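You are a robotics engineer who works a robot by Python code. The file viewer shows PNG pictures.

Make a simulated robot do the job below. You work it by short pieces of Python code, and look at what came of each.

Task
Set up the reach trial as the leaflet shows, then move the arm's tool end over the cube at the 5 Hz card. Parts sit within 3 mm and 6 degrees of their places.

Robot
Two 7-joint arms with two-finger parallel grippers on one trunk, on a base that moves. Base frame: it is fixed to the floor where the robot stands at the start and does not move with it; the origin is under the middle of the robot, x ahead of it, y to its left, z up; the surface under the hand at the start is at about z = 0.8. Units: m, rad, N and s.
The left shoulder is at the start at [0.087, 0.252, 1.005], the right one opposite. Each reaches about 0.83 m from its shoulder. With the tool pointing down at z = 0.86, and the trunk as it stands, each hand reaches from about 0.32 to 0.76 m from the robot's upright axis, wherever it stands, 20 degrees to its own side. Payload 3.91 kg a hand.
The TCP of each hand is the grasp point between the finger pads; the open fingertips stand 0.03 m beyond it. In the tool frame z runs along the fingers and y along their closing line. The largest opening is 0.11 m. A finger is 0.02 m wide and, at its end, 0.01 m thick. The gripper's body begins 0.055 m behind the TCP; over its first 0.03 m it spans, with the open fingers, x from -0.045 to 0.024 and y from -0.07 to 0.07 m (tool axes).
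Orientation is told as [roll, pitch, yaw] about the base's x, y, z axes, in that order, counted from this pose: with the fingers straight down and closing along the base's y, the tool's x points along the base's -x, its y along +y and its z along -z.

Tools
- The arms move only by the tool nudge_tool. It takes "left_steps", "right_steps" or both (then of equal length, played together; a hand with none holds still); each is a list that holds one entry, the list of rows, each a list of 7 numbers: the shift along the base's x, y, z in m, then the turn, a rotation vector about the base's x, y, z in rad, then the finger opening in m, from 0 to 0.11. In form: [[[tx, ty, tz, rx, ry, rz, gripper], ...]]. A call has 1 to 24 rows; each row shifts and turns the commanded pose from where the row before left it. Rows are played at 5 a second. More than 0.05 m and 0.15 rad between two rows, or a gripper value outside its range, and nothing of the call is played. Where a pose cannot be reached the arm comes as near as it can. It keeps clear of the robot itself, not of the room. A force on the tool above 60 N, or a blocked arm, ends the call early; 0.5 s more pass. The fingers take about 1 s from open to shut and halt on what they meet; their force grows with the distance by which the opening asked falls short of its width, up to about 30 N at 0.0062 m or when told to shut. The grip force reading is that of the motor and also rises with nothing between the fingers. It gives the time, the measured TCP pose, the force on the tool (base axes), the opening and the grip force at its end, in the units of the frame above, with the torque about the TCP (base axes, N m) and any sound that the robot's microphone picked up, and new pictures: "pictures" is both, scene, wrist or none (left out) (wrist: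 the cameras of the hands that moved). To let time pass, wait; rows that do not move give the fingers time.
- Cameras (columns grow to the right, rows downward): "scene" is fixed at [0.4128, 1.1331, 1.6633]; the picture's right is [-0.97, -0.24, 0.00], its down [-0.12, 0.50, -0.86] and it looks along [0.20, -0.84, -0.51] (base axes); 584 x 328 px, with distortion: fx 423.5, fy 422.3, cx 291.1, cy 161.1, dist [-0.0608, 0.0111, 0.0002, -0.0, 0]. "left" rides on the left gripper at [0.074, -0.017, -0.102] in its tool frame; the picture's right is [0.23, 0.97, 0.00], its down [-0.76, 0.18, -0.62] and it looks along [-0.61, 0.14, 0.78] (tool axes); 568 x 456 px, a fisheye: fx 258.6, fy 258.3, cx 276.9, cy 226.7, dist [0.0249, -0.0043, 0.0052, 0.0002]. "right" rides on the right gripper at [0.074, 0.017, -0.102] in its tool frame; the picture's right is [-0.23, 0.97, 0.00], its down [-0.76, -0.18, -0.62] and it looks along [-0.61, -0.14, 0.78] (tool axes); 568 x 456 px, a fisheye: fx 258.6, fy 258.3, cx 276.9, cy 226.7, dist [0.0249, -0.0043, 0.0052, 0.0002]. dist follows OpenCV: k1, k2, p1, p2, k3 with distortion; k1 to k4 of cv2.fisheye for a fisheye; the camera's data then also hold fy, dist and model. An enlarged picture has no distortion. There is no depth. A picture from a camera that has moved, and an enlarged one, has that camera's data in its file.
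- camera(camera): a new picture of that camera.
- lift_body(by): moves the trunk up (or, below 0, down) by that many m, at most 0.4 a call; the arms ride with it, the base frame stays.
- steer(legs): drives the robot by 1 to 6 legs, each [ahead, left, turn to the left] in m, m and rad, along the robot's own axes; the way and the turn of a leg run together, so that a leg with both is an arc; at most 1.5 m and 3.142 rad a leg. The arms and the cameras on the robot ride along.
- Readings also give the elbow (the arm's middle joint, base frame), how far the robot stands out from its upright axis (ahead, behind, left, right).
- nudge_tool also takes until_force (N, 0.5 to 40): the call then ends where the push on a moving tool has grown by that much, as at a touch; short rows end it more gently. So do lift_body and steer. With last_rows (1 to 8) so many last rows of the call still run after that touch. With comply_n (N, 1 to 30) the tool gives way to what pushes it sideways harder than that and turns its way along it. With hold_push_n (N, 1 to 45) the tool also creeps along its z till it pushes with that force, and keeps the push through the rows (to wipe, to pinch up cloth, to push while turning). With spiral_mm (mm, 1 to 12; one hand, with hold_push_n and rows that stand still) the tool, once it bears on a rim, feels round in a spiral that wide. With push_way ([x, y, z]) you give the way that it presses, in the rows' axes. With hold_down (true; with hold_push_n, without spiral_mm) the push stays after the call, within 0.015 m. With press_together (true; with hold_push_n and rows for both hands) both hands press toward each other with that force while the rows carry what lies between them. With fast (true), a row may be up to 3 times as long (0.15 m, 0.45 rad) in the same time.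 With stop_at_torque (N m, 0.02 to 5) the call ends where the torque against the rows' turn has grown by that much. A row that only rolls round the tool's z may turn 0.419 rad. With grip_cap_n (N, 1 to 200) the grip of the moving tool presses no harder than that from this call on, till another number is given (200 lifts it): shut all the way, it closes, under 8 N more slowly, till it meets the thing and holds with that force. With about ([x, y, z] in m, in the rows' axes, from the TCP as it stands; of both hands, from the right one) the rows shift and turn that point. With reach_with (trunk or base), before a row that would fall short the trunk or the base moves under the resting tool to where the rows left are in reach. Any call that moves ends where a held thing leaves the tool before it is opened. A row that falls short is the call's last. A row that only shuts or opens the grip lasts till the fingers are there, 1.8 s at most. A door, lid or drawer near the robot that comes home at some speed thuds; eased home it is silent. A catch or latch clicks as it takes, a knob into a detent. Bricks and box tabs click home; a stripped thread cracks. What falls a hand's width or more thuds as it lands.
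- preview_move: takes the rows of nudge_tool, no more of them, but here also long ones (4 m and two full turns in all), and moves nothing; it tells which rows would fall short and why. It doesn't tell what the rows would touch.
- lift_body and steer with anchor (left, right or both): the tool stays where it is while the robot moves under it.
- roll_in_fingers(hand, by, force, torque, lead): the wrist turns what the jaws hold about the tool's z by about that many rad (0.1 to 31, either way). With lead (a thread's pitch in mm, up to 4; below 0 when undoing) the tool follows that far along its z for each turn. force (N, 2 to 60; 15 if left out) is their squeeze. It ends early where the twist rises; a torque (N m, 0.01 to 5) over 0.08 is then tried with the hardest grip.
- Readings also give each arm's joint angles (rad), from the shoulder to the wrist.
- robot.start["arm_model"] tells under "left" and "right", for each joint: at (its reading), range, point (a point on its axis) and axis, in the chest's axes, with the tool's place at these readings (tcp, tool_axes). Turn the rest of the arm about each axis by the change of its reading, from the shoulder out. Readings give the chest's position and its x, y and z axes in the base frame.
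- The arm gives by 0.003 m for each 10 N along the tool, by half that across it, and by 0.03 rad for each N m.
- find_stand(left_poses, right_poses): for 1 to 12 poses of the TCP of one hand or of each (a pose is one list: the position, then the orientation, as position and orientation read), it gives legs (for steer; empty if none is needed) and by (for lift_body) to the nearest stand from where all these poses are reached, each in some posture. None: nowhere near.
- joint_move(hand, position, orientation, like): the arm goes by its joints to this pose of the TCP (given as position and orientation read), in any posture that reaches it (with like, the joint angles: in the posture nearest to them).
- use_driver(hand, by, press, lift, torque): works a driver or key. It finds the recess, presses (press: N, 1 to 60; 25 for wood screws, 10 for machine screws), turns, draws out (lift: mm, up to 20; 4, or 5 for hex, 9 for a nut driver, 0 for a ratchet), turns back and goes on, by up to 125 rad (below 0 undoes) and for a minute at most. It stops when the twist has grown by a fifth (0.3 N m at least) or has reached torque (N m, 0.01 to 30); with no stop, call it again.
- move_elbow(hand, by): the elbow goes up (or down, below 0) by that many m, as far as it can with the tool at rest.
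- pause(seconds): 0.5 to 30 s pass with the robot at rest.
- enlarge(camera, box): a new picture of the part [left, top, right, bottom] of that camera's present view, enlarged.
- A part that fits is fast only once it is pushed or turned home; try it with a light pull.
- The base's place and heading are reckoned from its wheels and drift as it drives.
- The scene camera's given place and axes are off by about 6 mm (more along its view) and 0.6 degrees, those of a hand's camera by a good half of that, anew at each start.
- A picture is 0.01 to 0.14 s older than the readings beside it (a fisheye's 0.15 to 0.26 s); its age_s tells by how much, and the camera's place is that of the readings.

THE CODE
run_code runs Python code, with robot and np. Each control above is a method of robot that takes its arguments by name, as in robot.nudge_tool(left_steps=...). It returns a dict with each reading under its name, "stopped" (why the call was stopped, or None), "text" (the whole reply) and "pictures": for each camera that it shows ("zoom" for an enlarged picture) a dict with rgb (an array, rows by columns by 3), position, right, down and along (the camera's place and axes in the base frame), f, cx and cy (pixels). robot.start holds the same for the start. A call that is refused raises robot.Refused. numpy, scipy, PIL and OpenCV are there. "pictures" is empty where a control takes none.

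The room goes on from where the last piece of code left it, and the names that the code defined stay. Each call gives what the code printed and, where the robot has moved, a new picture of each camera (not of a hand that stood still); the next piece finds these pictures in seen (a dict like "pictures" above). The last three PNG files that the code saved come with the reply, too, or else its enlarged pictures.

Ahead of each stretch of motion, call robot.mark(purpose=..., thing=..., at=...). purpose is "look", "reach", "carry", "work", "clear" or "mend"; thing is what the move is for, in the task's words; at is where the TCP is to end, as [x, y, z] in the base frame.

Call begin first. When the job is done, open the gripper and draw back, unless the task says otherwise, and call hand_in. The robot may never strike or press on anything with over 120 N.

Request:
begin()

```text
The code runs in /workdir/runs/start0.
time: 0.0
left_position: [0.3574, 0.0765, 1.1148]
left_orientation: [-0.002, 0.0, 0.001]
left_wrist_force: [0.0, -0.3, -0.1]
left_wrist_torque: [0.0, 0.04, 0.02]
left_grip_width: 0.1103
left_grip_force: 0.1
left_joint angles: [2.648, 0.37, -1.108, 1.819, 2.201, -2.011, 1.698]
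left_elbow: [0.3711, 0.3487, 1.1553]
right_position: [0.4614, -0.3123, 1.1532]
right_orientation: [0.001, -0.001, -0.001]
right_wrist_force: [-0.2, -0.2, -0.6]
right_wrist_torque: [0.02, 0.0, -0.02]
right_grip_width: 0.1101
right_grip_force: 0.1
right_joint angles: [0.281, 2.456, 0.77, 1.51, 2.398, -1.794, 0.538]
right_elbow: [0.1975, -0.4458, 1.253]
trunk travel left (down, up): [-0.264, 0.25]
robot x, y, heading: [0.0044, -0.0, 0.004]
stands out: [0.511, 0.32, 0.417, 0.527]
chest position: [0.0716, -0.0006, 1.016]
chest axes: [[0.8144, 0.0, -0.5804], [0.0, 1.0, 0.0], [0.5804, 0.0, 0.8144]]
at 0 s; pictures: scene, right, left
```

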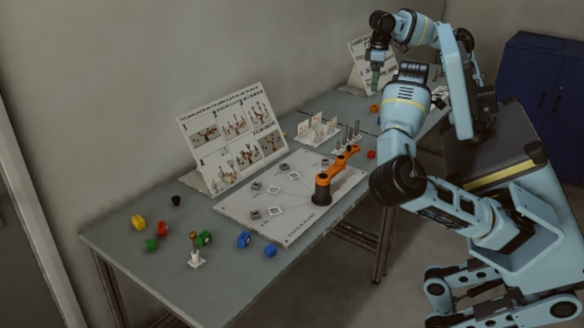

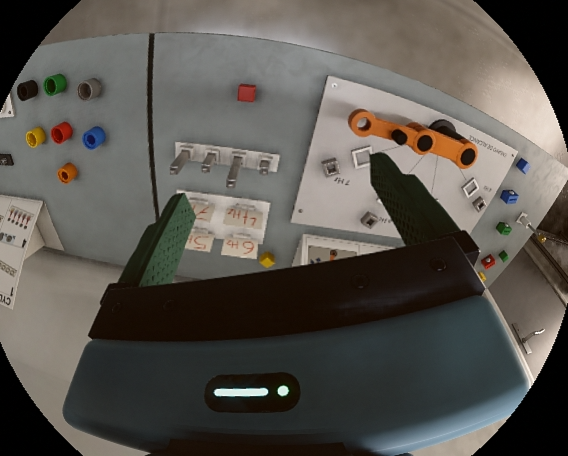

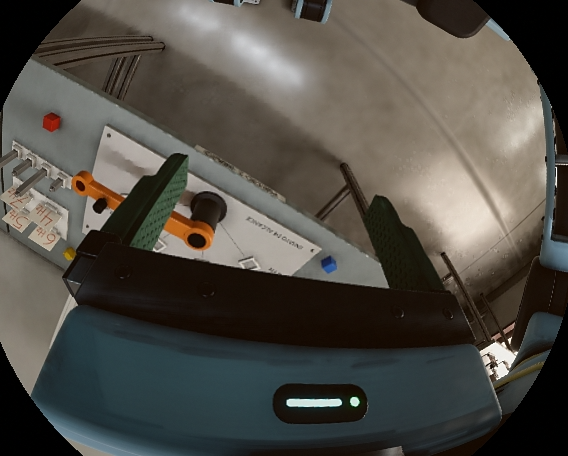

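```python
from PIL import Image
import cv2
print(robot.start.keys())
for k,v in robot.start['pictures'].items():
    print(k,{a:b for a,b in v.items() if a!='rgb'})
r=robot.enlarge(camera='scene',box=[170,75,300,205])
Image.fromarray(r['pictures']['zoom']['rgb']).save('a.png'); print(r['text'], r['pictures']['zoom']['rgb'].shape)
r=robot.enlarge(camera='scene',box=[205,135,375,255])
Image.fromarray(r['pictures']['zoom']['rgb']).save('b.png')
r=robot.enlarge(camera='scene',box=[280,95,390,175])
Image.fromarray(r['pictures']['zoom']['rgb']).save('c.png')
```

```text
dict_keys(['stopped', 'text', 'time', 'left_position', 'left_orientation', 'left_wrist_force', 'left_wrist_torque', 'left_grip_width', 'left_grip_force', 'left_joint angles', 'left_elbow', 'right_position', 'right_orientation', 'right_wrist_force', 'right_wrist_torque', 'right_grip_width', 'right_grip_force', 'right_joint angles', 'right_elbow', 'trunk travel left (down, up)', 'robot x, y, heading', 'stands out', 'chest position', 'chest axes', 'pictures', 'arm_model'])
scene {'position': array([0.4128, 1.1331, 1.6633]), 'right': array([-0.9716, -0.2367,  0.    ]), 'down': array([-0.1207,  0.4955, -0.8602]), 'along': array([ 0.2036, -0.8357, -0.51  ]), 'f': 423.5, 'cx': 291.1, 'cy': 161.1, 'fy': 422.3, 'dist': array([-0.0608,  0.0111,  0.0002, -0.    ,  0.    ]), 'model': 'radial', 'age_s': 0.031}
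right {'position': array([ 0.3874, -0.2968,  1.2537]), 'right': array([ 0.2273,  0.9738, -0.    ]), 'down': array([ 0.761 , -0.1777,  0.624 ]), 'along': array([ 0.6077, -0.1419, -0.7815]), 'f': 258.6, 'cx': 276.9, 'cy': 226.7, 'fy': 258.3, 'dist': array([ 0.0249, -0.0043,  0.0052,  0.0002]), 'model': 'fisheye', 'age_s': 0.2}
left {'position': array([0.284 , 0.0582, 1.2181]), 'right': array([-2.268e-01,  9.739e-01,  8.000e-04]), 'down': array([0.7614, 0.1769, 0.6236]), 'along': array([ 0.6073,  0.1421, -0.7817]), 'f': 258.6, 'cx': 276.9, 'cy': 226.7, 'fy': 258.3, 'dist': array([ 0.0249, -0.0043,  0.0052,  0.0002]), 'model': 'fisheye', 'age_s': 0.246}
2.49 times; it has an f, cx and cy of its own (327, 584, 3)
at 0 s; pictures: a.png, b.png, c.png
```

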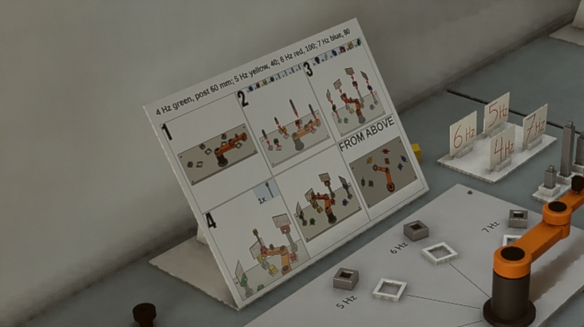

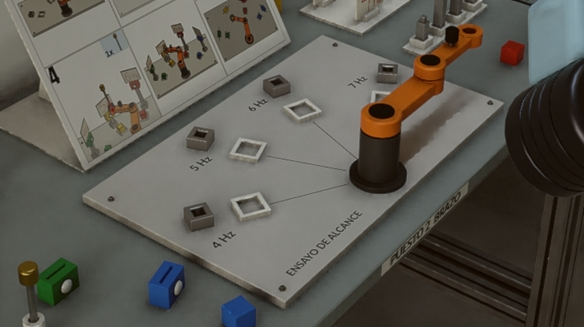

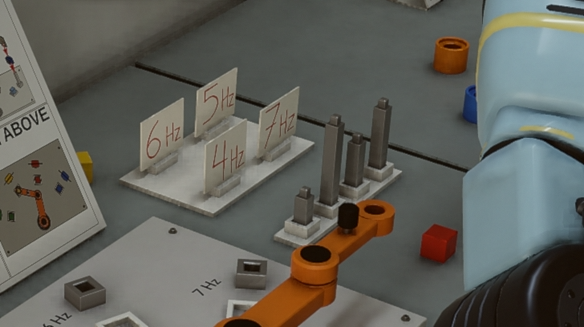

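```python
def zoom(cam,box,name=None,scale=2):
    r=robot.enlarge(camera=cam,box=box)
    p=r['pictures']['zoom']
    if name:
        im=Image.fromarray(p['rgb'])
        im=im.resize((im.width*scale,im.height*scale),Image.LANCZOS)
        im.save(name)
    return p
zoom('scene',[178,80,275,134],'a.png')
zoom('scene',[180,110,277,164],'b.png')
zoom('scene',[195,140,292,196],'c.png')
```

```text
at 0 s; pictures: a.png, b.png, c.png
```

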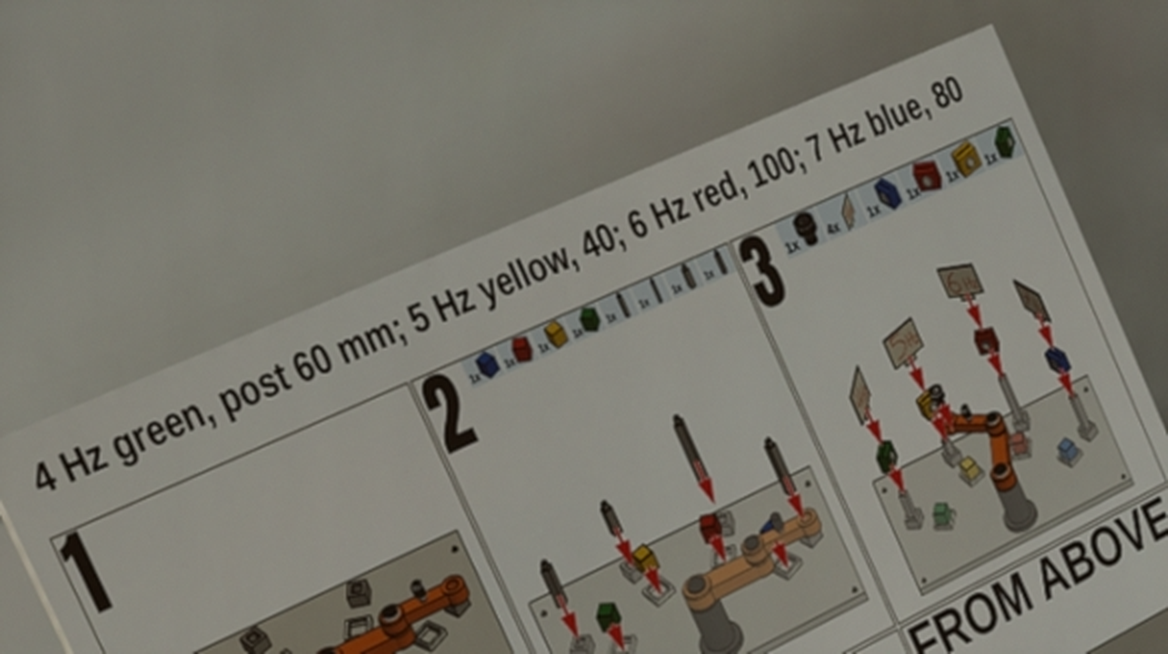

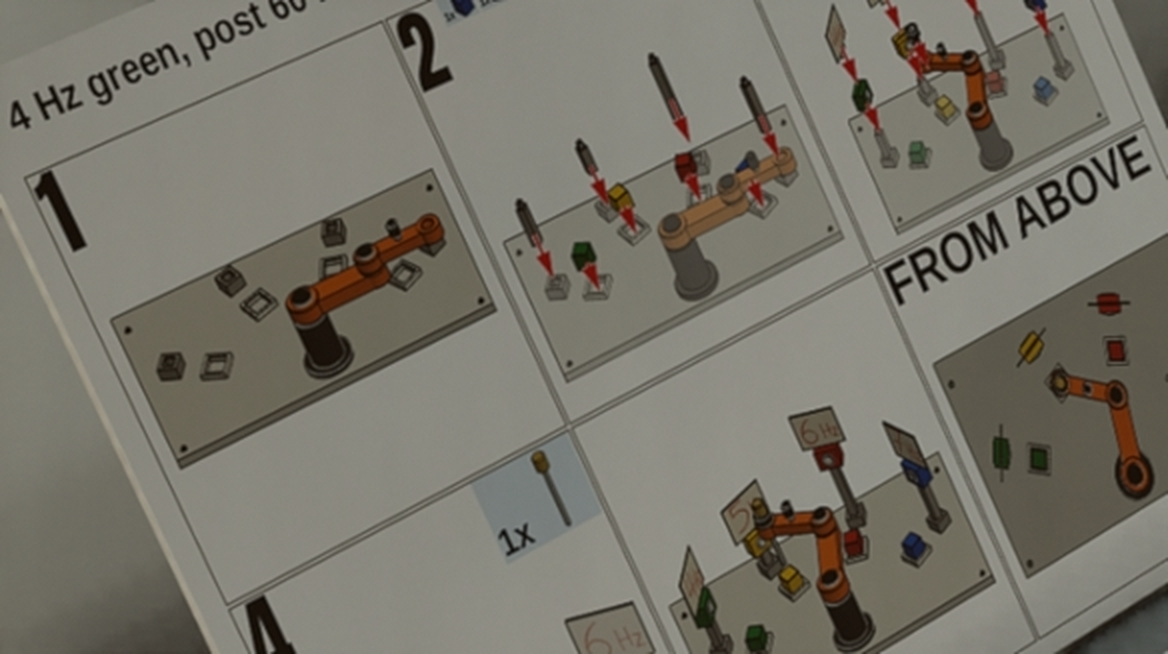

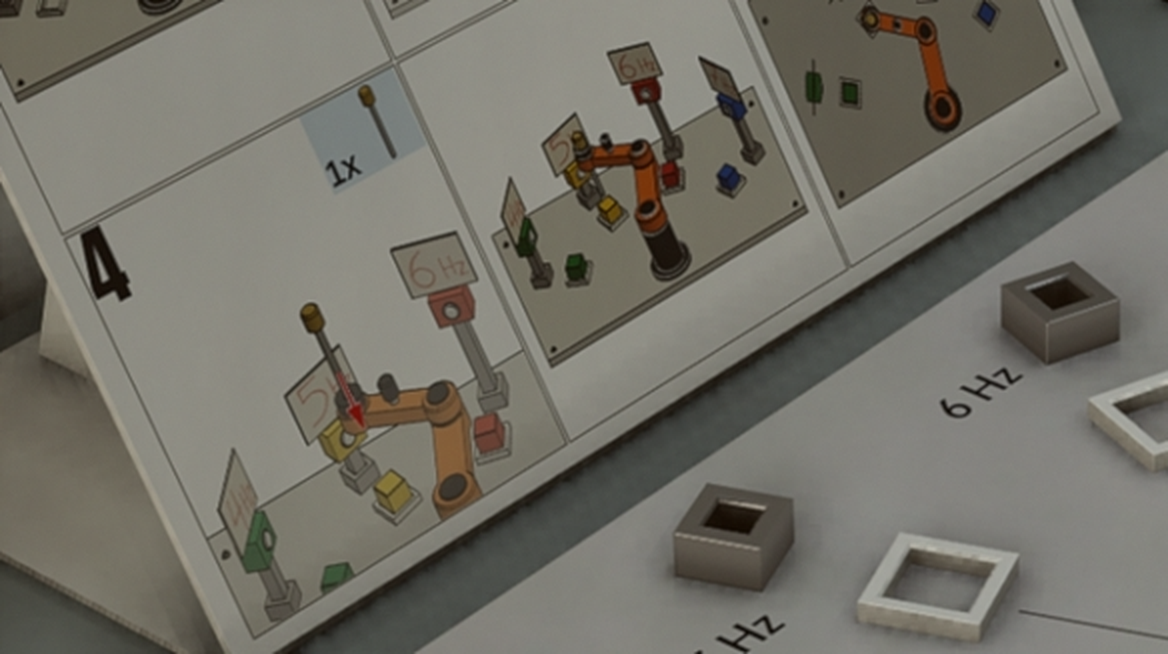

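```python
zoom('scene',[120,185,217,240],'a.png')
zoom('scene',[175,220,290,275],'b.png')
zoom('scene',[235,120,295,170],'c.png')
```

```text
at 0 s; pictures: a.png, b.png, c.png
```

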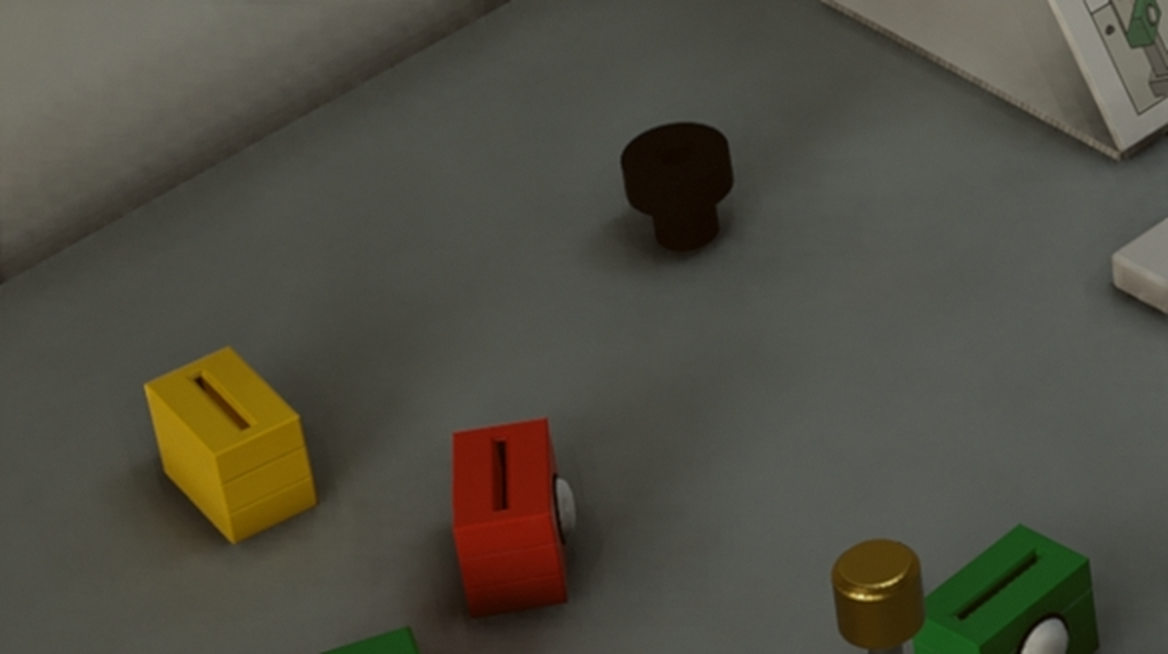

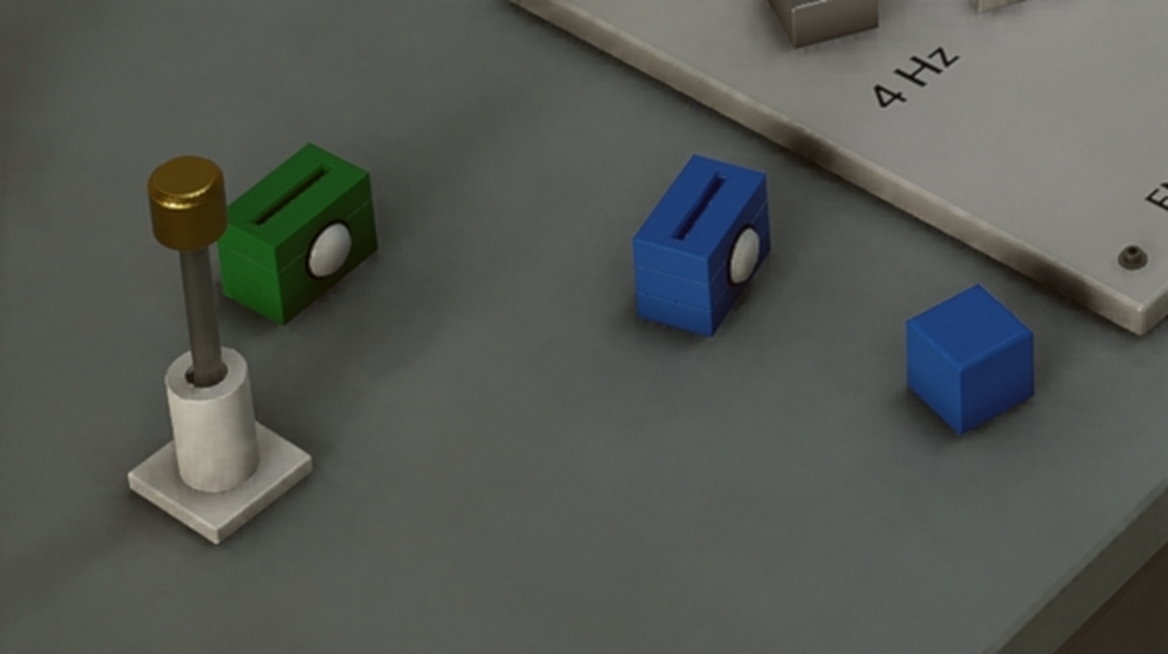

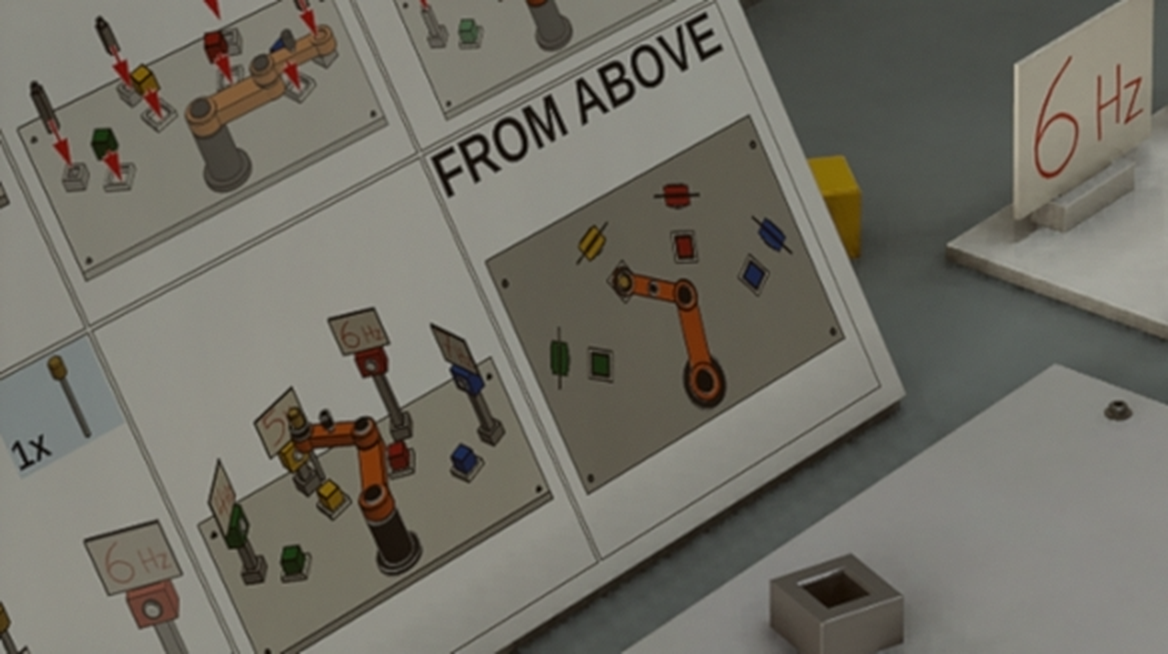

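```python
Z={}
Z['r_board']=zoom('right',[290,70,520,250],'a.png')
Z['r_rack']=zoom('right',[160,130,300,275],'b.png')
Z['l_board']=zoom('left',[60,120,340,290],'c.png')
for k in Z: print(k,{a:b for a,b in Z[k].items() if a!='rgb'},Z[k]['rgb'].shape)
```

```text
r_board {'position': array([ 0.3874, -0.2968,  1.2537]), 'right': array([ 0.2273,  0.9738, -0.    ]), 'down': array([ 0.761 , -0.1777,  0.624 ]), 'along': array([ 0.6077, -0.1419, -0.7815]), 'f': 369.6, 'cx': -18.9, 'cy': 449.8, 'age_s': 0.2} (568, 568, 3)
r_rack {'position': array([ 0.3874, -0.2968,  1.2537]), 'right': array([ 0.2273,  0.9738, -0.    ]), 'down': array([ 0.761 , -0.1777,  0.624 ]), 'along': array([ 0.6077, -0.1419, -0.7815]), 'f': 912.6, 'cx': 472.4, 'cy': 383.2, 'age_s': 0.2} (568, 568, 3)
l_board {'position': array([0.284 , 0.0582, 1.2181]), 'right': array([-2.268e-01,  9.739e-01,  8.000e-04]), 'down': array([0.7614, 0.1769, 0.6236]), 'along': array([ 0.6073,  0.1421, -0.7817]), 'f': 397.0, 'cx': 463.3, 'cy': 333.5, 'age_s': 0.246} (568, 568, 3)
at 0 s; pictures: a.png, b.png, c.png
```

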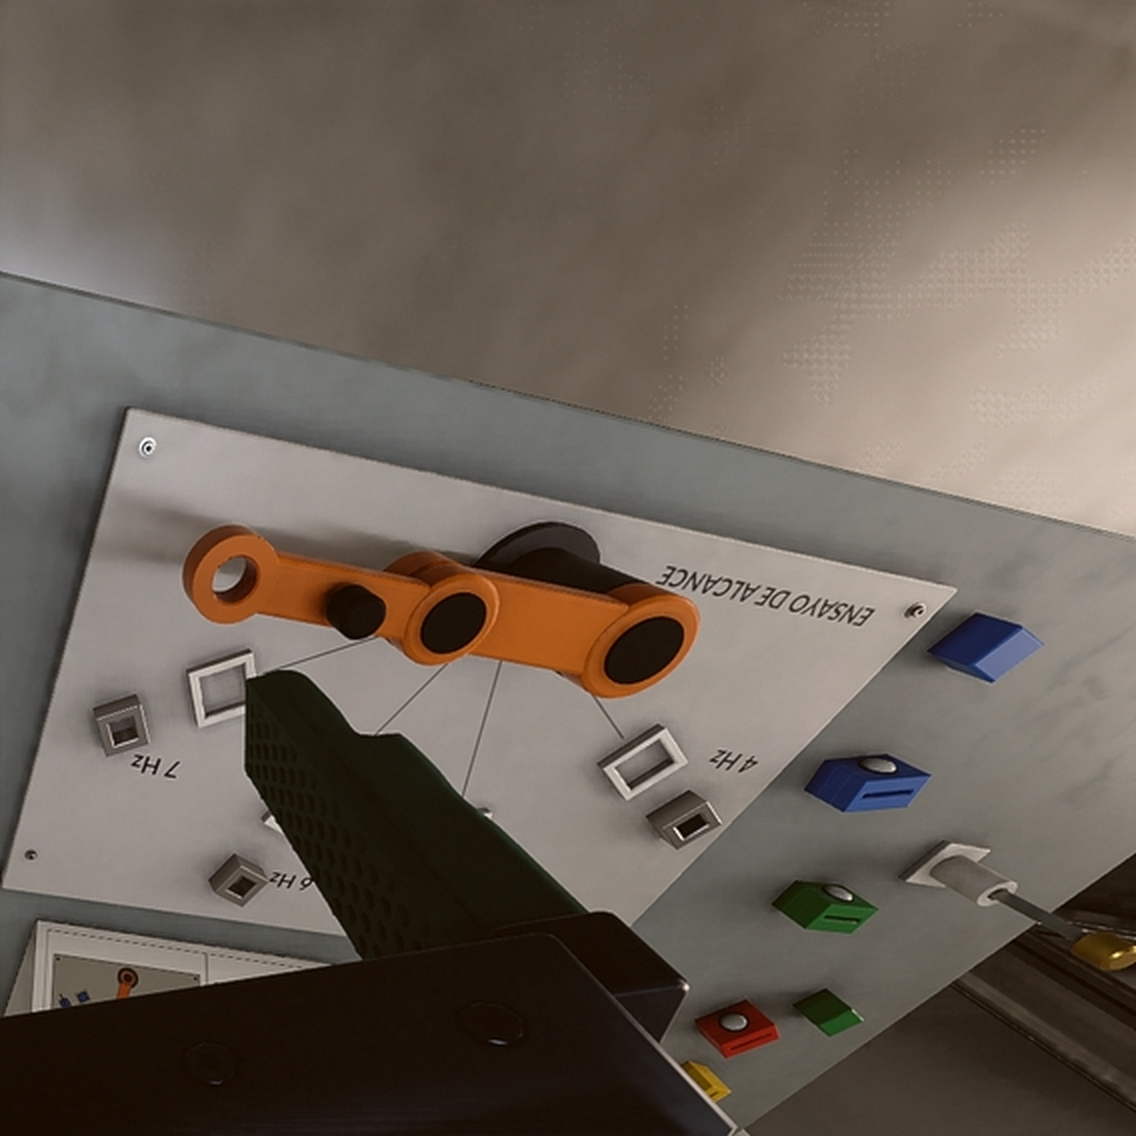

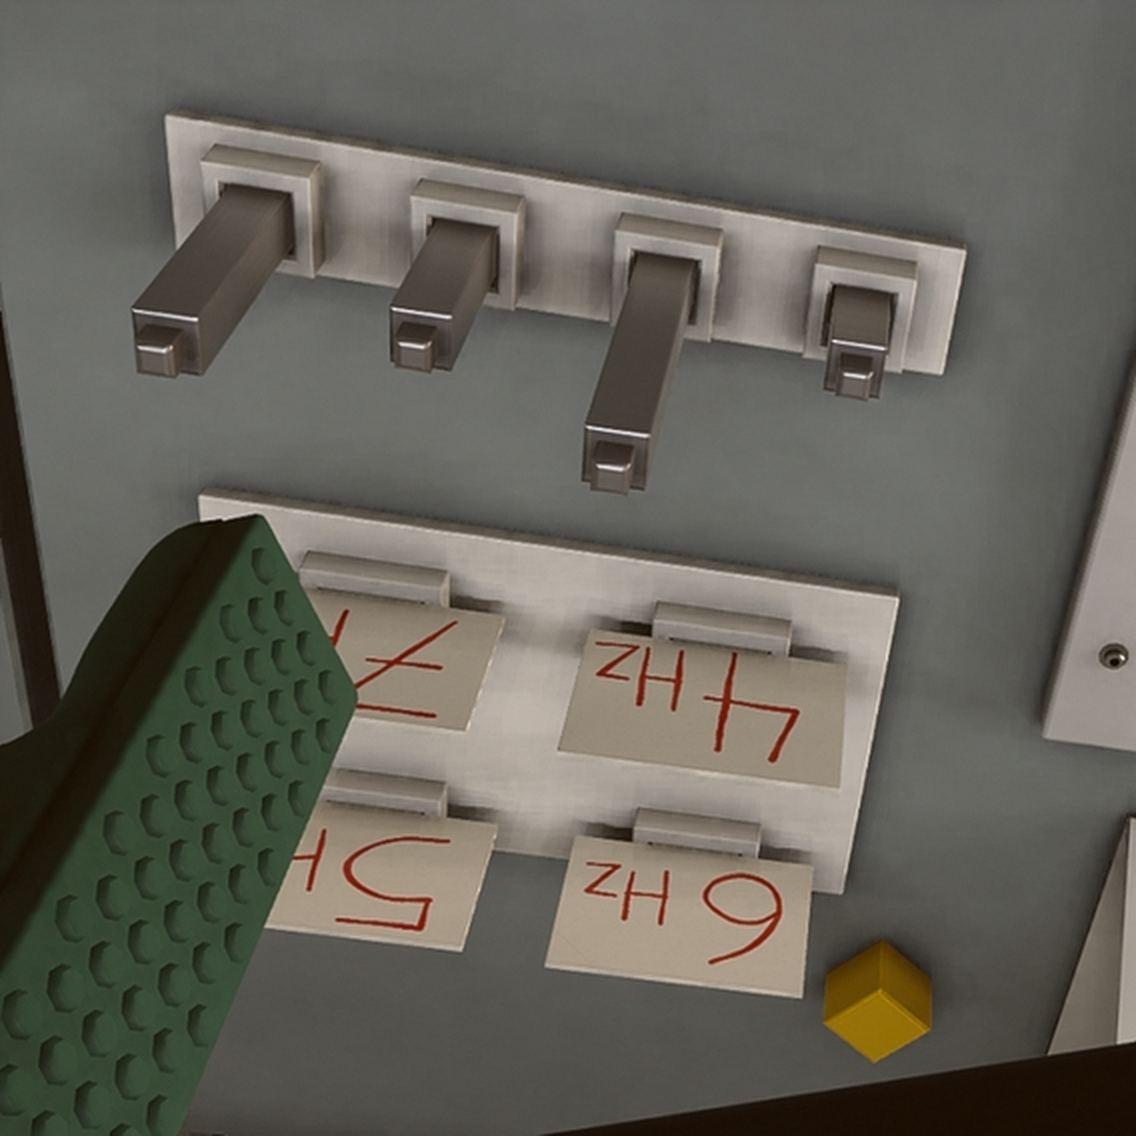

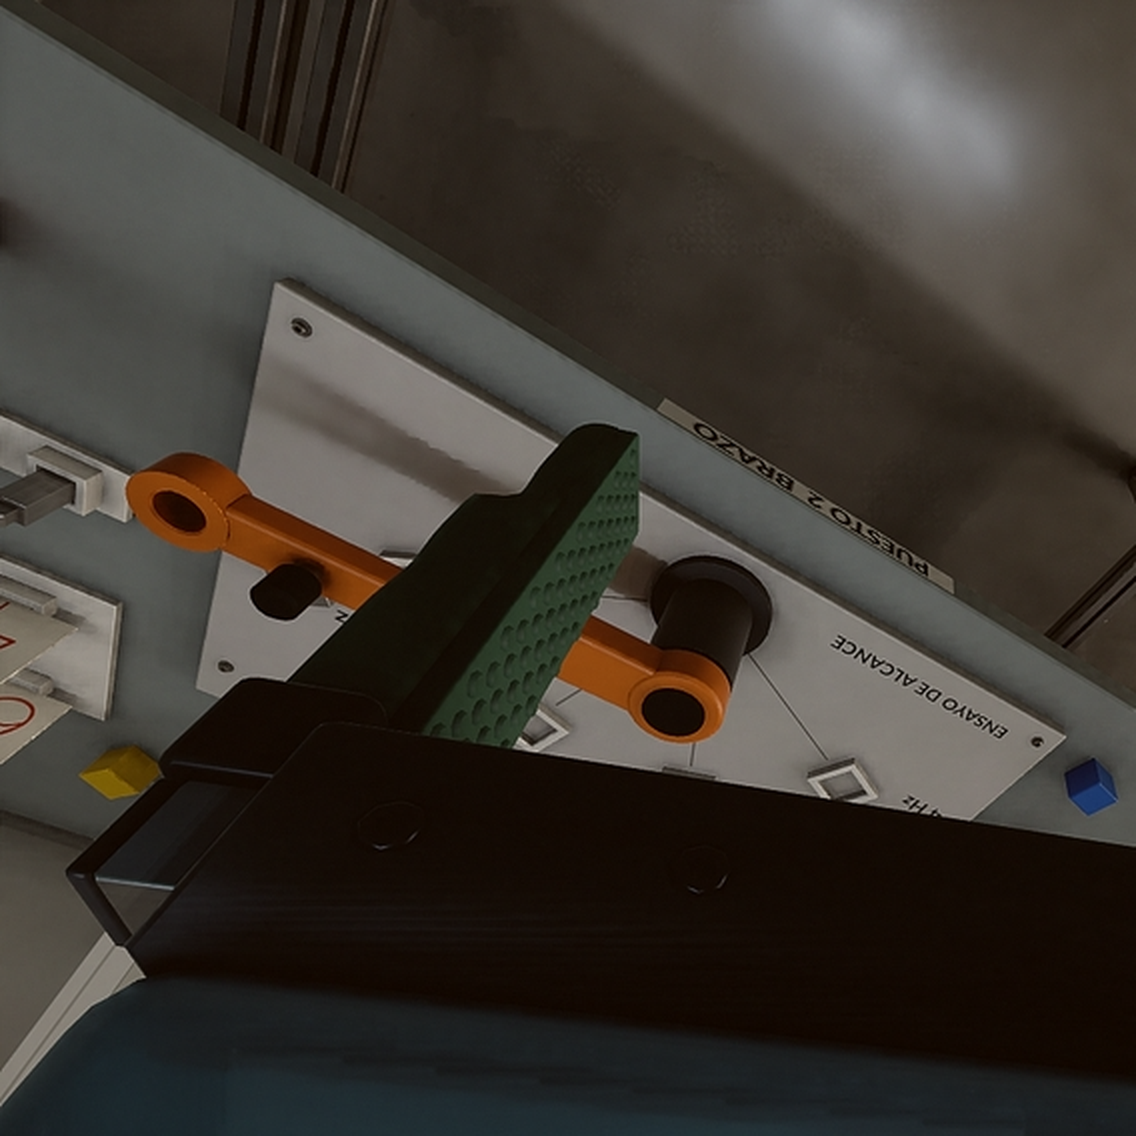

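```python
from scipy.spatial.transform import Rotation as Rot
from scipy.optimize import least_squares
np.set_printoptions(precision=4,suppress=True,linewidth=160)
def camR(p):
    M=np.array([p['right'],p['down'],p['along']],float).T
    U,_,Vt=np.linalg.svd(M); return U@Vt
def ray(p,u,v,s=1):
    # u,v in picture scaled by s
    u=(u+0.5)/s-0.5; v=(v+0.5)/s-0.5
    fx=p['f']; fy=p.get('fy',fx)
    x=(u-p['cx'])/fx; y=(v-p['cy'])/fy
    if p.get('model')=='fisheye':
        K=np.array([[fx,0,p['cx']],[0,fy,p['cy']],[0,0,1]])
        x,y=cv2.fisheye.undistortPoints(np.array([[[u,v]]],float),K,np.array(p['dist'],float))[0,0]
    elif p.get('model')=='radial':
        K=np.array([[fx,0,p['cx']],[0,fy,p['cy']],[0,0,1]])
        x,y=cv2.undistortPoints(np.array([[[u,v]]],float),K,np.array(p['dist'],float))[0,0]
    d=camR(p)@np.array([x,y,1.]); return np.array(p['position'],float),d/np.linalg.norm(d)
def proj(p,P,s=1):
    P=np.atleast_2d(np.array(P,float))
    c=(P-p['position'])@camR(p)
    fx=p['f']; fy=p.get('fy',fx)
    if p.get('model')=='fisheye':
        r=np.hypot(c[:,0],c[:,1]); th=np.arctan2(r,c[:,2]); k=p['dist']
        td=th*(1+k[0]*th**2+k[1]*th**4+k[2]*th**6+k[3]*th**8)
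        x=c[:,0]/np.maximum(r,1e-9)*td; y=c[:,1]/np.maximum(r,1e-9)*td
    else:
        x=c[:,0]/c[:,2]; y=c[:,1]/c[:,2]
        if p.get('model')=='radial':
            k=p['dist']; r2=x*x+y*y; g=1+k[0]*r2+k[1]*r2*r2+k[4]*r2**3
            x,y=x*g+2*k[2]*x*y+k[3]*(r2+2*x*x), y*g+k[2]*(r2+2*y*y)+2*k[3]*x*y
    uv=np.stack([x*fx+p['cx'],y*fy+p['cy']],1)
    return (uv+0.5)*s-0.5
def onz(p,u,v,z,s=1):
    o,d=ray(p,u,v,s); return o+d*(z-o[2])/d[2]
def tri(rays):
    A=np.zeros((3,3)); b=np.zeros(3)
    for o,d in rays:
        M=np.eye(3)-np.outer(d,d); A+=M; b+=M@o
    X=np.linalg.solve(A,b)
    return X,[round(float(np.linalg.norm(np.cross(X-o,d))),4) for o,d in rays]
Z['s_board']=zoom('scene',[205,135,375,255])
# screws of the board
print('near right',tri([ray(Z['r_board'],147,446,2),ray(Z['l_board'],301,326,2),ray(Z['s_board'],489,102)]))
print('near left',tri([ray(Z['r_board'],917,610,2),ray(Z['l_board'],1037,741,2),ray(Z['s_board'],282,288)]))
print('far right',tri([ray(Z['r_board'],31,854,2),ray(Z['l_board'],226,666,2),ray(Z['s_board'],327,46)]))
print('shoulder top',tri([ray(Z['r_board'],644,650,2),ray(Z['l_board'],673,712,2),ray(Z['s_board'],381,111)]))
print('ring top',tri([ray(Z['r_board'],233,579,2),ray(Z['l_board'],179,511,2),ray(Z['s_board'],469,31)]))
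print(robot.start['arm_model'])
```

```text
near right (array([ 0.4632, -0.2164,  0.8207]), [0.0033, 0.0084, 0.009])
near left (array([0.6466, 0.2141, 0.8182]), [0.0053, 0.0081, 0.0084])
far right (array([ 0.7089, -0.3202,  0.8139]), [0.0082, 0.007, 0.0147])
shoulder top (array([ 0.5825, -0.0131,  0.9146]), [0.0045, 0.0069, 0.0082])
ring top (array([ 0.5002, -0.2061,  0.9326]), [0.0031, 0.0066, 0.0076])
{'left': {'at': [2.64784, 0.37036, -1.10846, 1.81933, 2.19999, -2.00992, 1.69768], 'range': [[-1.15192, 2.96706], [-0.40143, 2.56563], [-2.56563, 2.56563], [0.03491, 2.51327], [-2.86234, 2.86234], [-2.00713, 2.00713], [-3.00197, 3.00197]], 'point': [[0.02, 0.182, 0.0], [0.02, 0.252, 0.0], [0.0641, 0.2881, 0.082], [0.1599, 0.3474, 0.2881], [0.1375, 0.2636, 0.3431], [0.0663, 0.076, 0.4015], [0.0983, 0.076, 0.3567]], 'axis': [[0.0, -1.0, 0.0], [-0.8805, 0.0, 0.474], [-0.4418, -0.362, -0.8208], [0.8646, -0.4158, -0.282], [0.3405, 0.8977, -0.2795], [-0.8075, 0.127, -0.576], [-0.5807, 0.0001, 0.8141]], 'slides': [False, False, False, False, False, False, False], 'tcp': [0.1767, 0.076, 0.2468], 'tool_axes': [[-0.8141, 0.0004, -0.5807], [0.0004, 1.0, 0.0001], [0.5807, -0.0001, -0.8141]]}, 'right': {'at': [0.28152, 2.45638, 0.76952, 1.50936, 2.39791, -1.79402, 0.53669], 'range': [[-1.15192, 2.96706], [-0.40143, 2.56563], [-2.56563, 2.56563], [0.03491, 2.51327], [-2.86234, 2.86234], [-2.00713, 2.00713], [-3.00197, 3.00197]], 'point': [[0.02, -0.182, 0.0], [0.02, -0.252, 0.0], [-0.0015, -0.3152, 0.0743], [-0.0345, -0.4465, 0.2662], [0.0124, -0.4174, 0.3529], [0.128, -0.3132, 0.4922], [0.16, -0.3132, 0.4475]], 'axis': [[0.0, -1.0, 0.0], [-0.9607, 0.0, -0.2777], [-0.215, -0.6329, 0.7438], [-0.7946, 0.5561, 0.2434], [0.5534, 0.4988, 0.667], [0.416, -0.8593, 0.2975], [0.5812, -0.0004,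 -0.8137]], 'slides': [False, False, False, False, False, False, False], 'tcp': [0.2384, -0.3132, 0.3376], 'tool_axes': [[-0.8137, -0.0001, -0.5812], [0.0002, 1.0, -0.0004], [0.5812, -0.0004, -0.8137]]}}
at 0 s; pictures: 014_zoom.png
```

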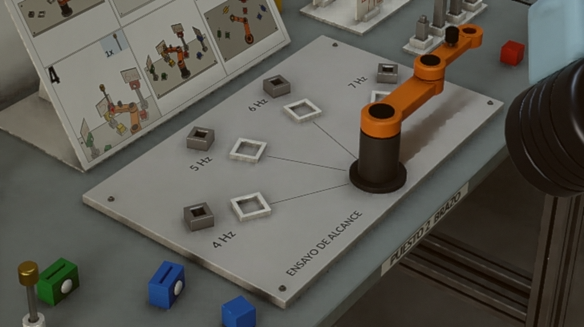

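```python
Z['s_gr']=zoom('scene',[325,0,445,105],'a.png')
Z['s_gl']=zoom('scene',[340,60,470,190],'b.png')
print(proj(robot.start['pictures']['scene'],[robot.start['left_position'],robot.start['right_position']]))
Z['r_all']=zoom('right',[60,100,500,456],'c.png')
```

```text
[[402.3989 144.6521]
 [375.206   80.5405]]
at 0 s; pictures: a.png, b.png, c.png
```

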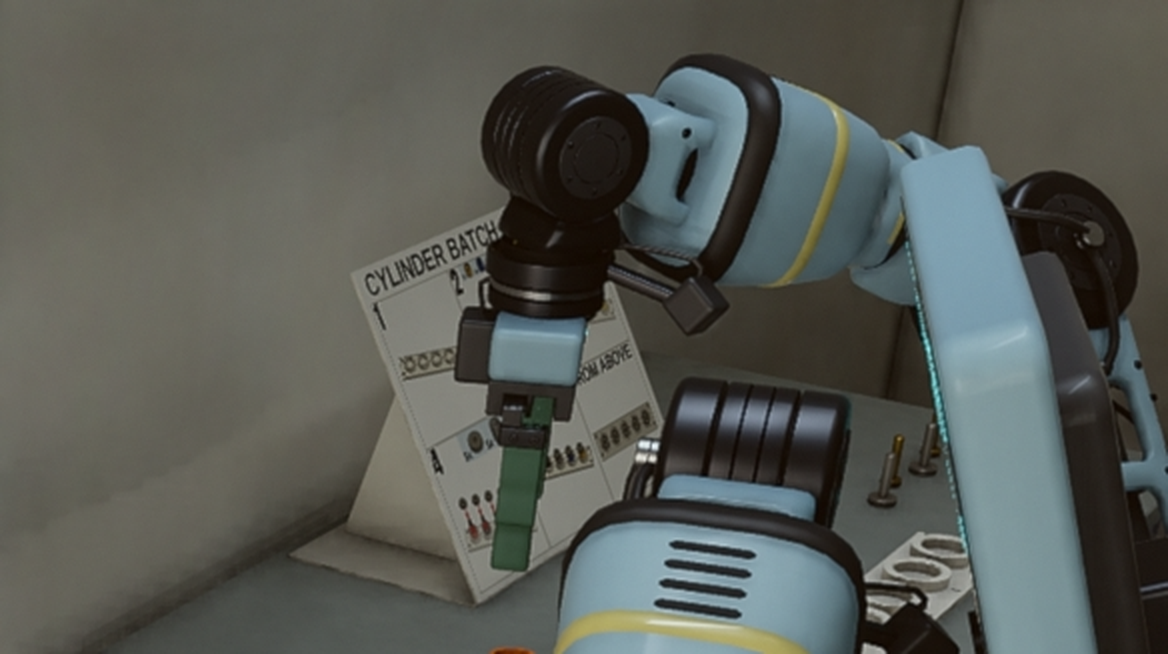

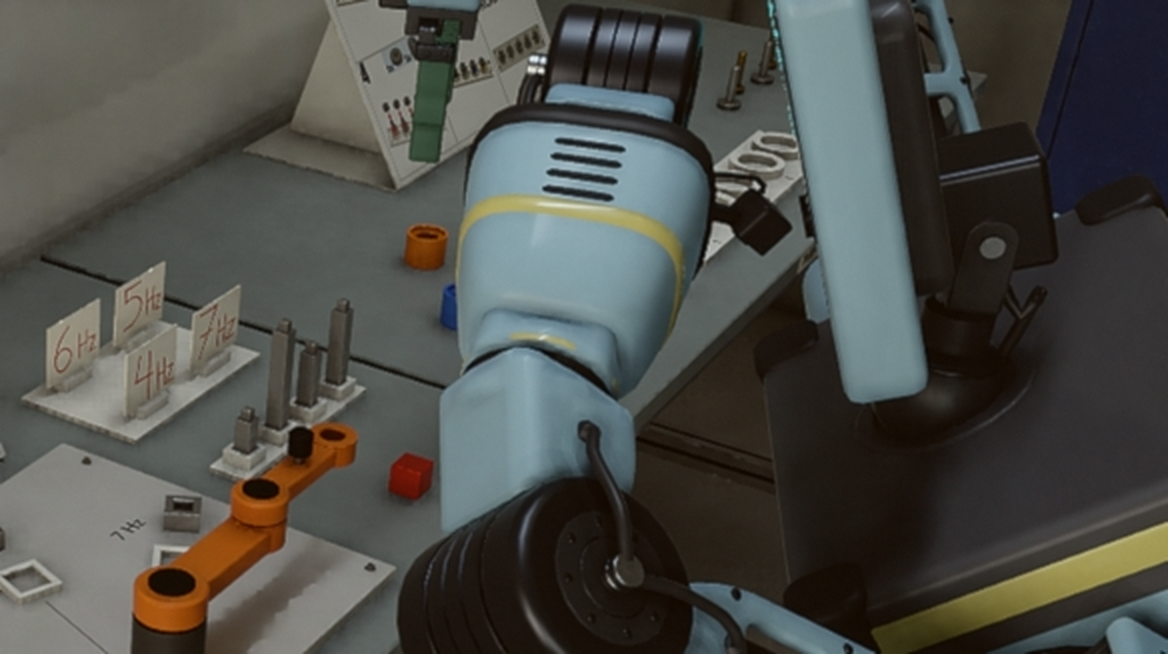

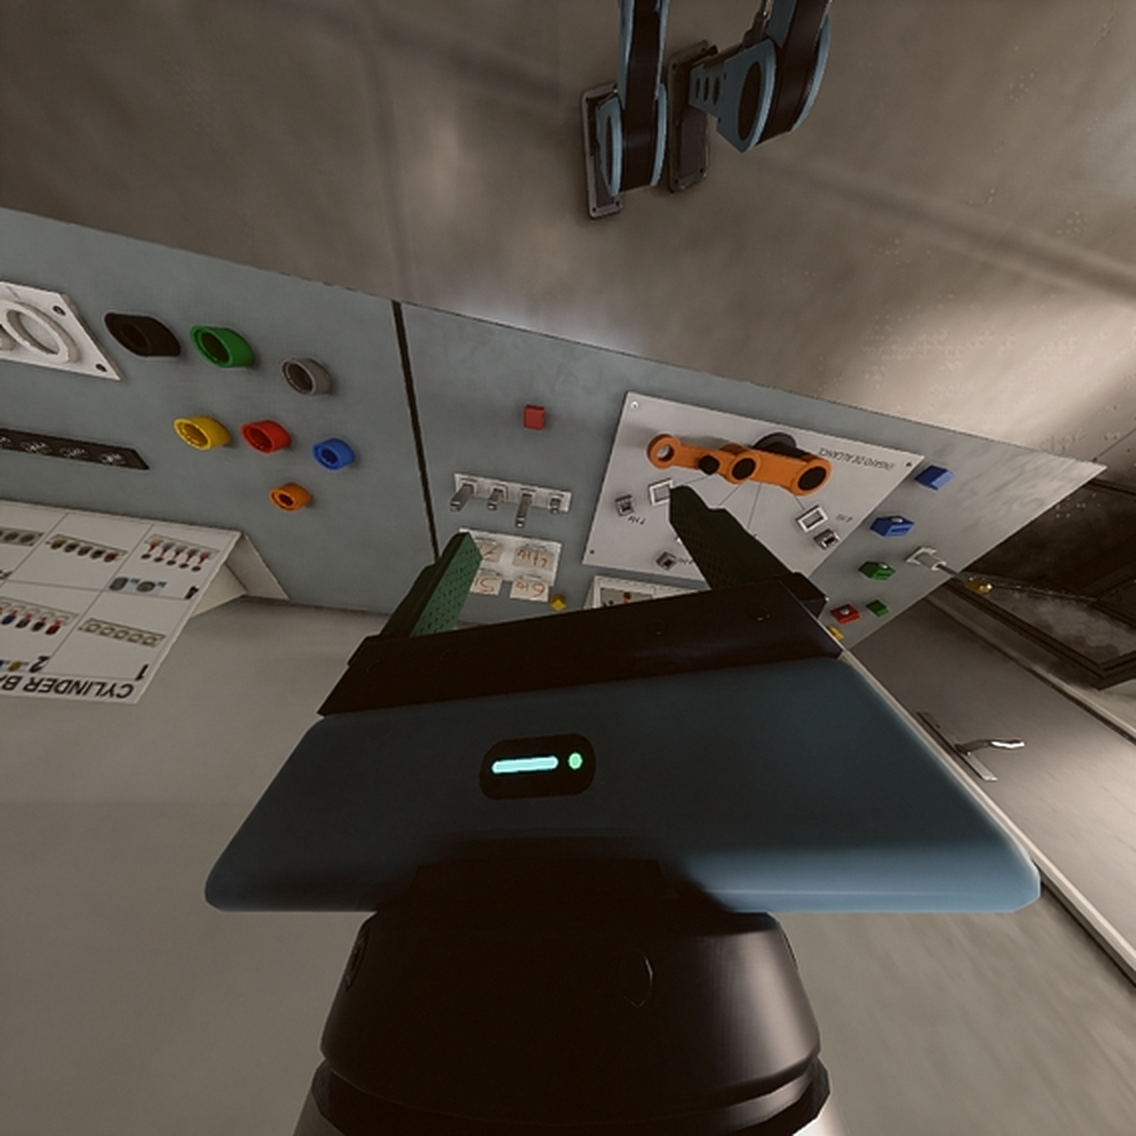

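```python
def tiles(cam,x0,y0,x1,y1,w,h):
    out=[]
    xs=np.arange(x0,x1,w*0.9); ys=np.arange(y0,y1,h*0.9)
    for y in ys:
        for x in xs:
            b=[int(x),int(y),int(x+w),int(y+h)]
            W,H=(584,328) if cam=='scene' else (568,456)
            if b[2]>W: b[0]-=b[2]-W; b[2]=W
            if b[3]>H: b[1]-=b[3]-H; b[3]=H
            out.append(robot.enlarge(camera=cam,box=b)['pictures']['zoom'])
    return out
def render(ps,P):
    # sample world points P (H,W,3) from list of pictures
    H,W,_=P.shape; out=np.zeros((H,W,3),np.uint8); best=np.full((H,W),-1e9)
    for p in ps:
        uv=proj(p,P.reshape(-1,3)).reshape(H,W,2).astype(np.float32)
        zc=((P-p['position'])@camR(p))[...,2]
        h,w=p['rgb'].shape[:2]
        m=np.minimum(np.minimum(uv[...,0],w-1-uv[...,0]),np.minimum(uv[...,1],h-1-uv[...,1]))
        ok=(m>0)&(m>best)&(zc>0)
        im=cv2.remap(p['rgb'],uv[...,0],uv[...,1],cv2.INTER_CUBIC)
        out[ok]=im[ok]; best[ok]=m[ok]
    return out
T0={}
T0['scene']=tiles('scene',110,70,390,290,97,54)
T0['right']=tiles('right',150,60,540,280,94,94)
T0['left']=tiles('left',0,100,350,280,94,94)
print({k:len(v) for k,v in T0.items()})
ang=np.arctan2(0.2141+0.2164,0.6466-0.4632)-np.pi/2
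print(np.degrees(ang))
O=np.array([0.5825,-0.0131,0]); eA=np.array([np.cos(ang),np.sin(ang),0]); eL=np.array([-np.sin(ang),np.cos(ang),0])
def ortho(ps,z,a0=-0.12,a1=0.42,l0=-0.52,l1=0.58,res=0.0008):
    a=np.arange(a1,a0,-res); l=np.arange(l1,l0,-res)
    P=O+a[:,None,None]*eA+l[None,:,None]*eL; P[...,2]=z
    return render(ps,P)
for n,k in zip('abc',['scene','right','left']):
    Image.fromarray(ortho(T0[k],0.815)).save(n+'.png')
```

```text
{'scene': 20, 'right': 15, 'left': 15}
-23.074793107664497
at 0 s; pictures: a.png, b.png, c.png
```

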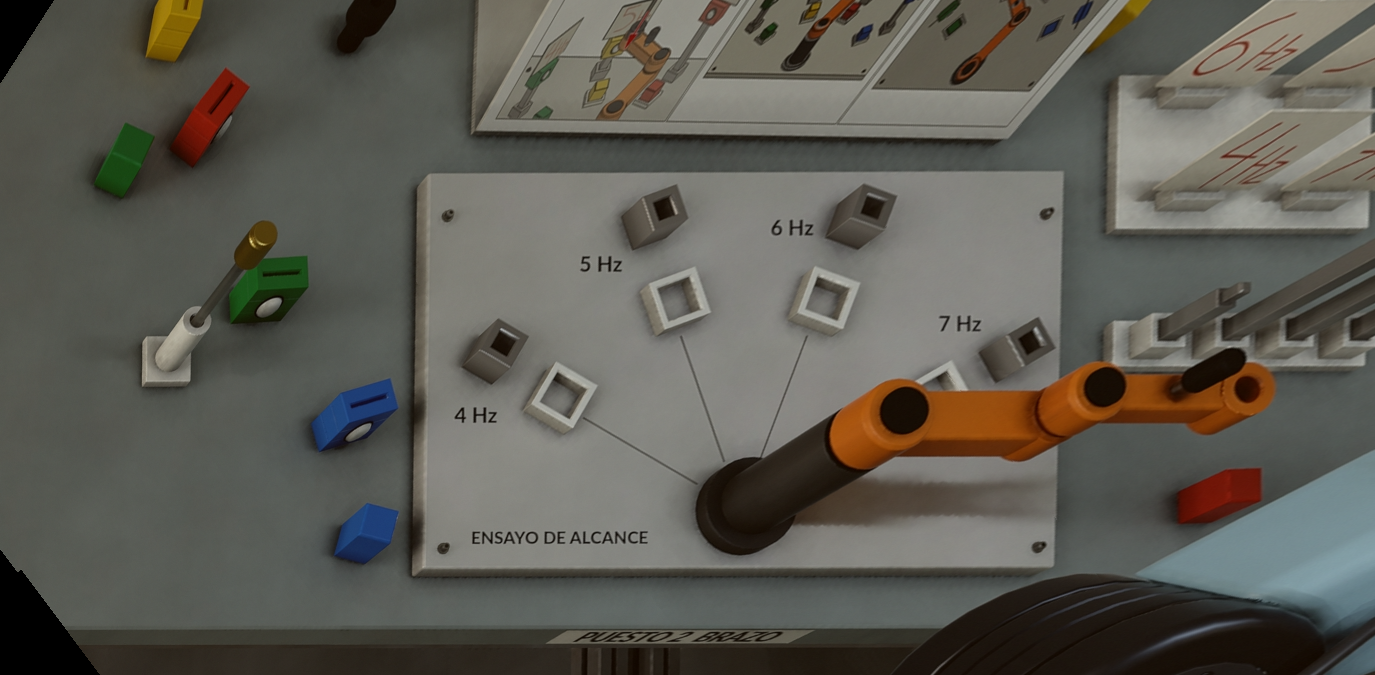

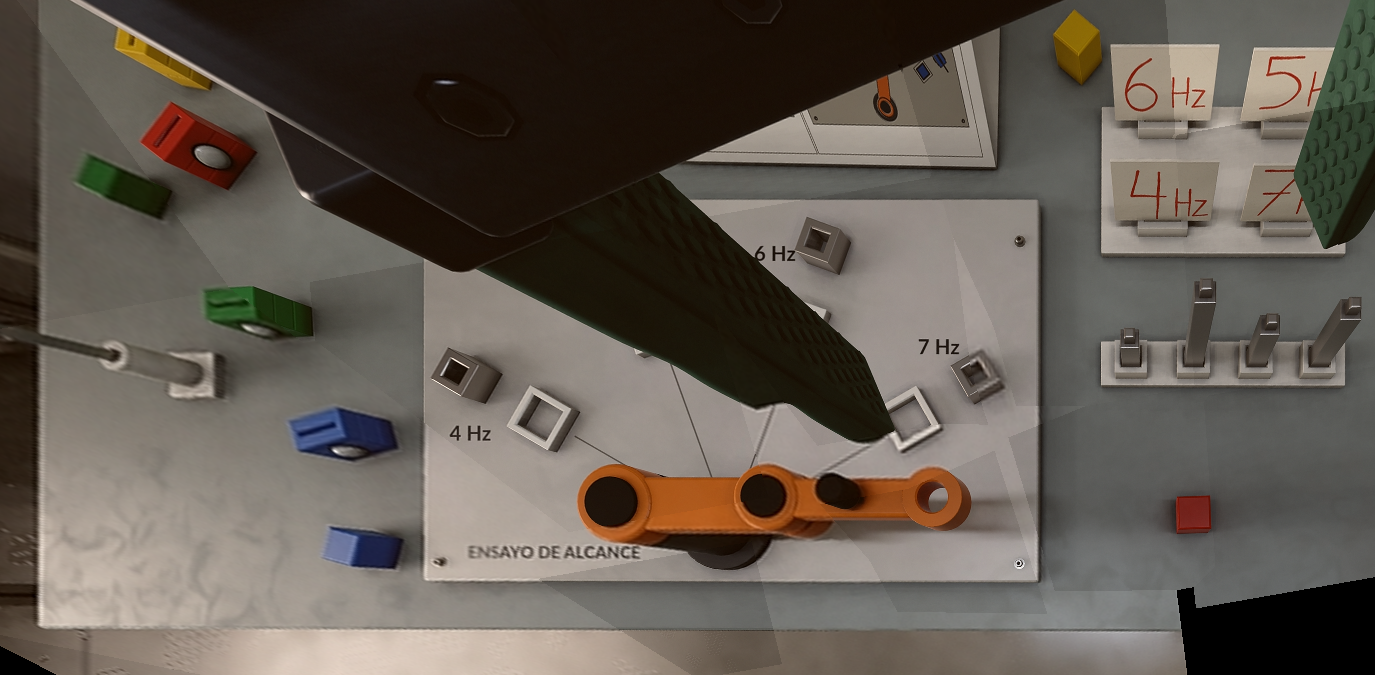

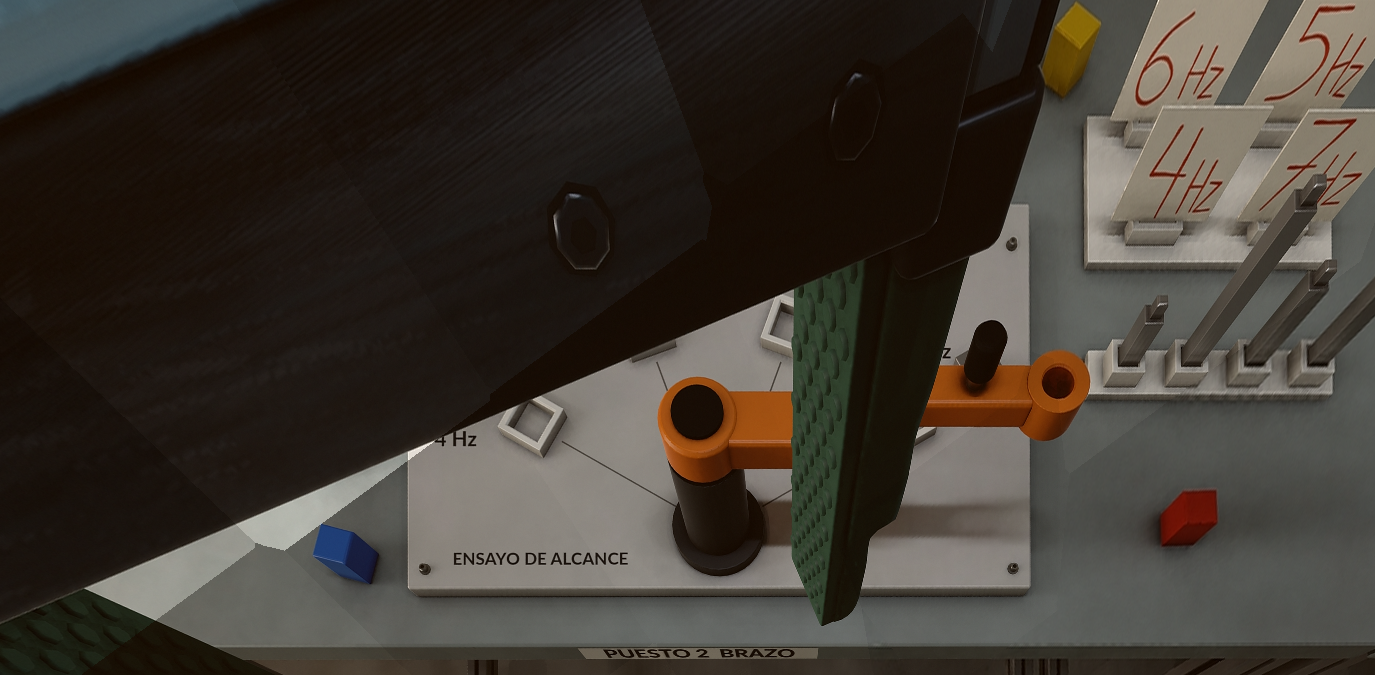

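```python
pz=zoom('scene',[170,75,300,205])
src=np.array([[143,105],[356,18],[429,189],[239,310]],float)
rays_=np.array([ray(pz,u,v)[1] for u,v in src])
Rc=camR(pz); c=rays_@Rc; c=c[:,:2]/c[:,2:]
W_,H_=2400,1600
Hm=cv2.getPerspectiveTransform(np.float32([[0,0],[W_,0],[W_,H_],[0,H_]]),np.float32(c))
g=np.stack(np.meshgrid(np.arange(W_),np.arange(H_)),-1).astype(float)
q=np.concatenate([g,np.ones((H_,W_,1))],-1)@Hm.T; q=q/q[...,2:]
leaf=render(T0['scene'],pz['position']+q@Rc.T)
leaf=np.clip(leaf.astype(float)*1.7,0,255).astype(np.uint8)
Image.fromarray(leaf[:850,750:]).save('a.png'); Image.fromarray(leaf[800:,750:]).save('b.png'); Image.fromarray(leaf[:,:850]).save('c.png')
```

```text
at 0 s; pictures: a.png, b.png, c.png
```

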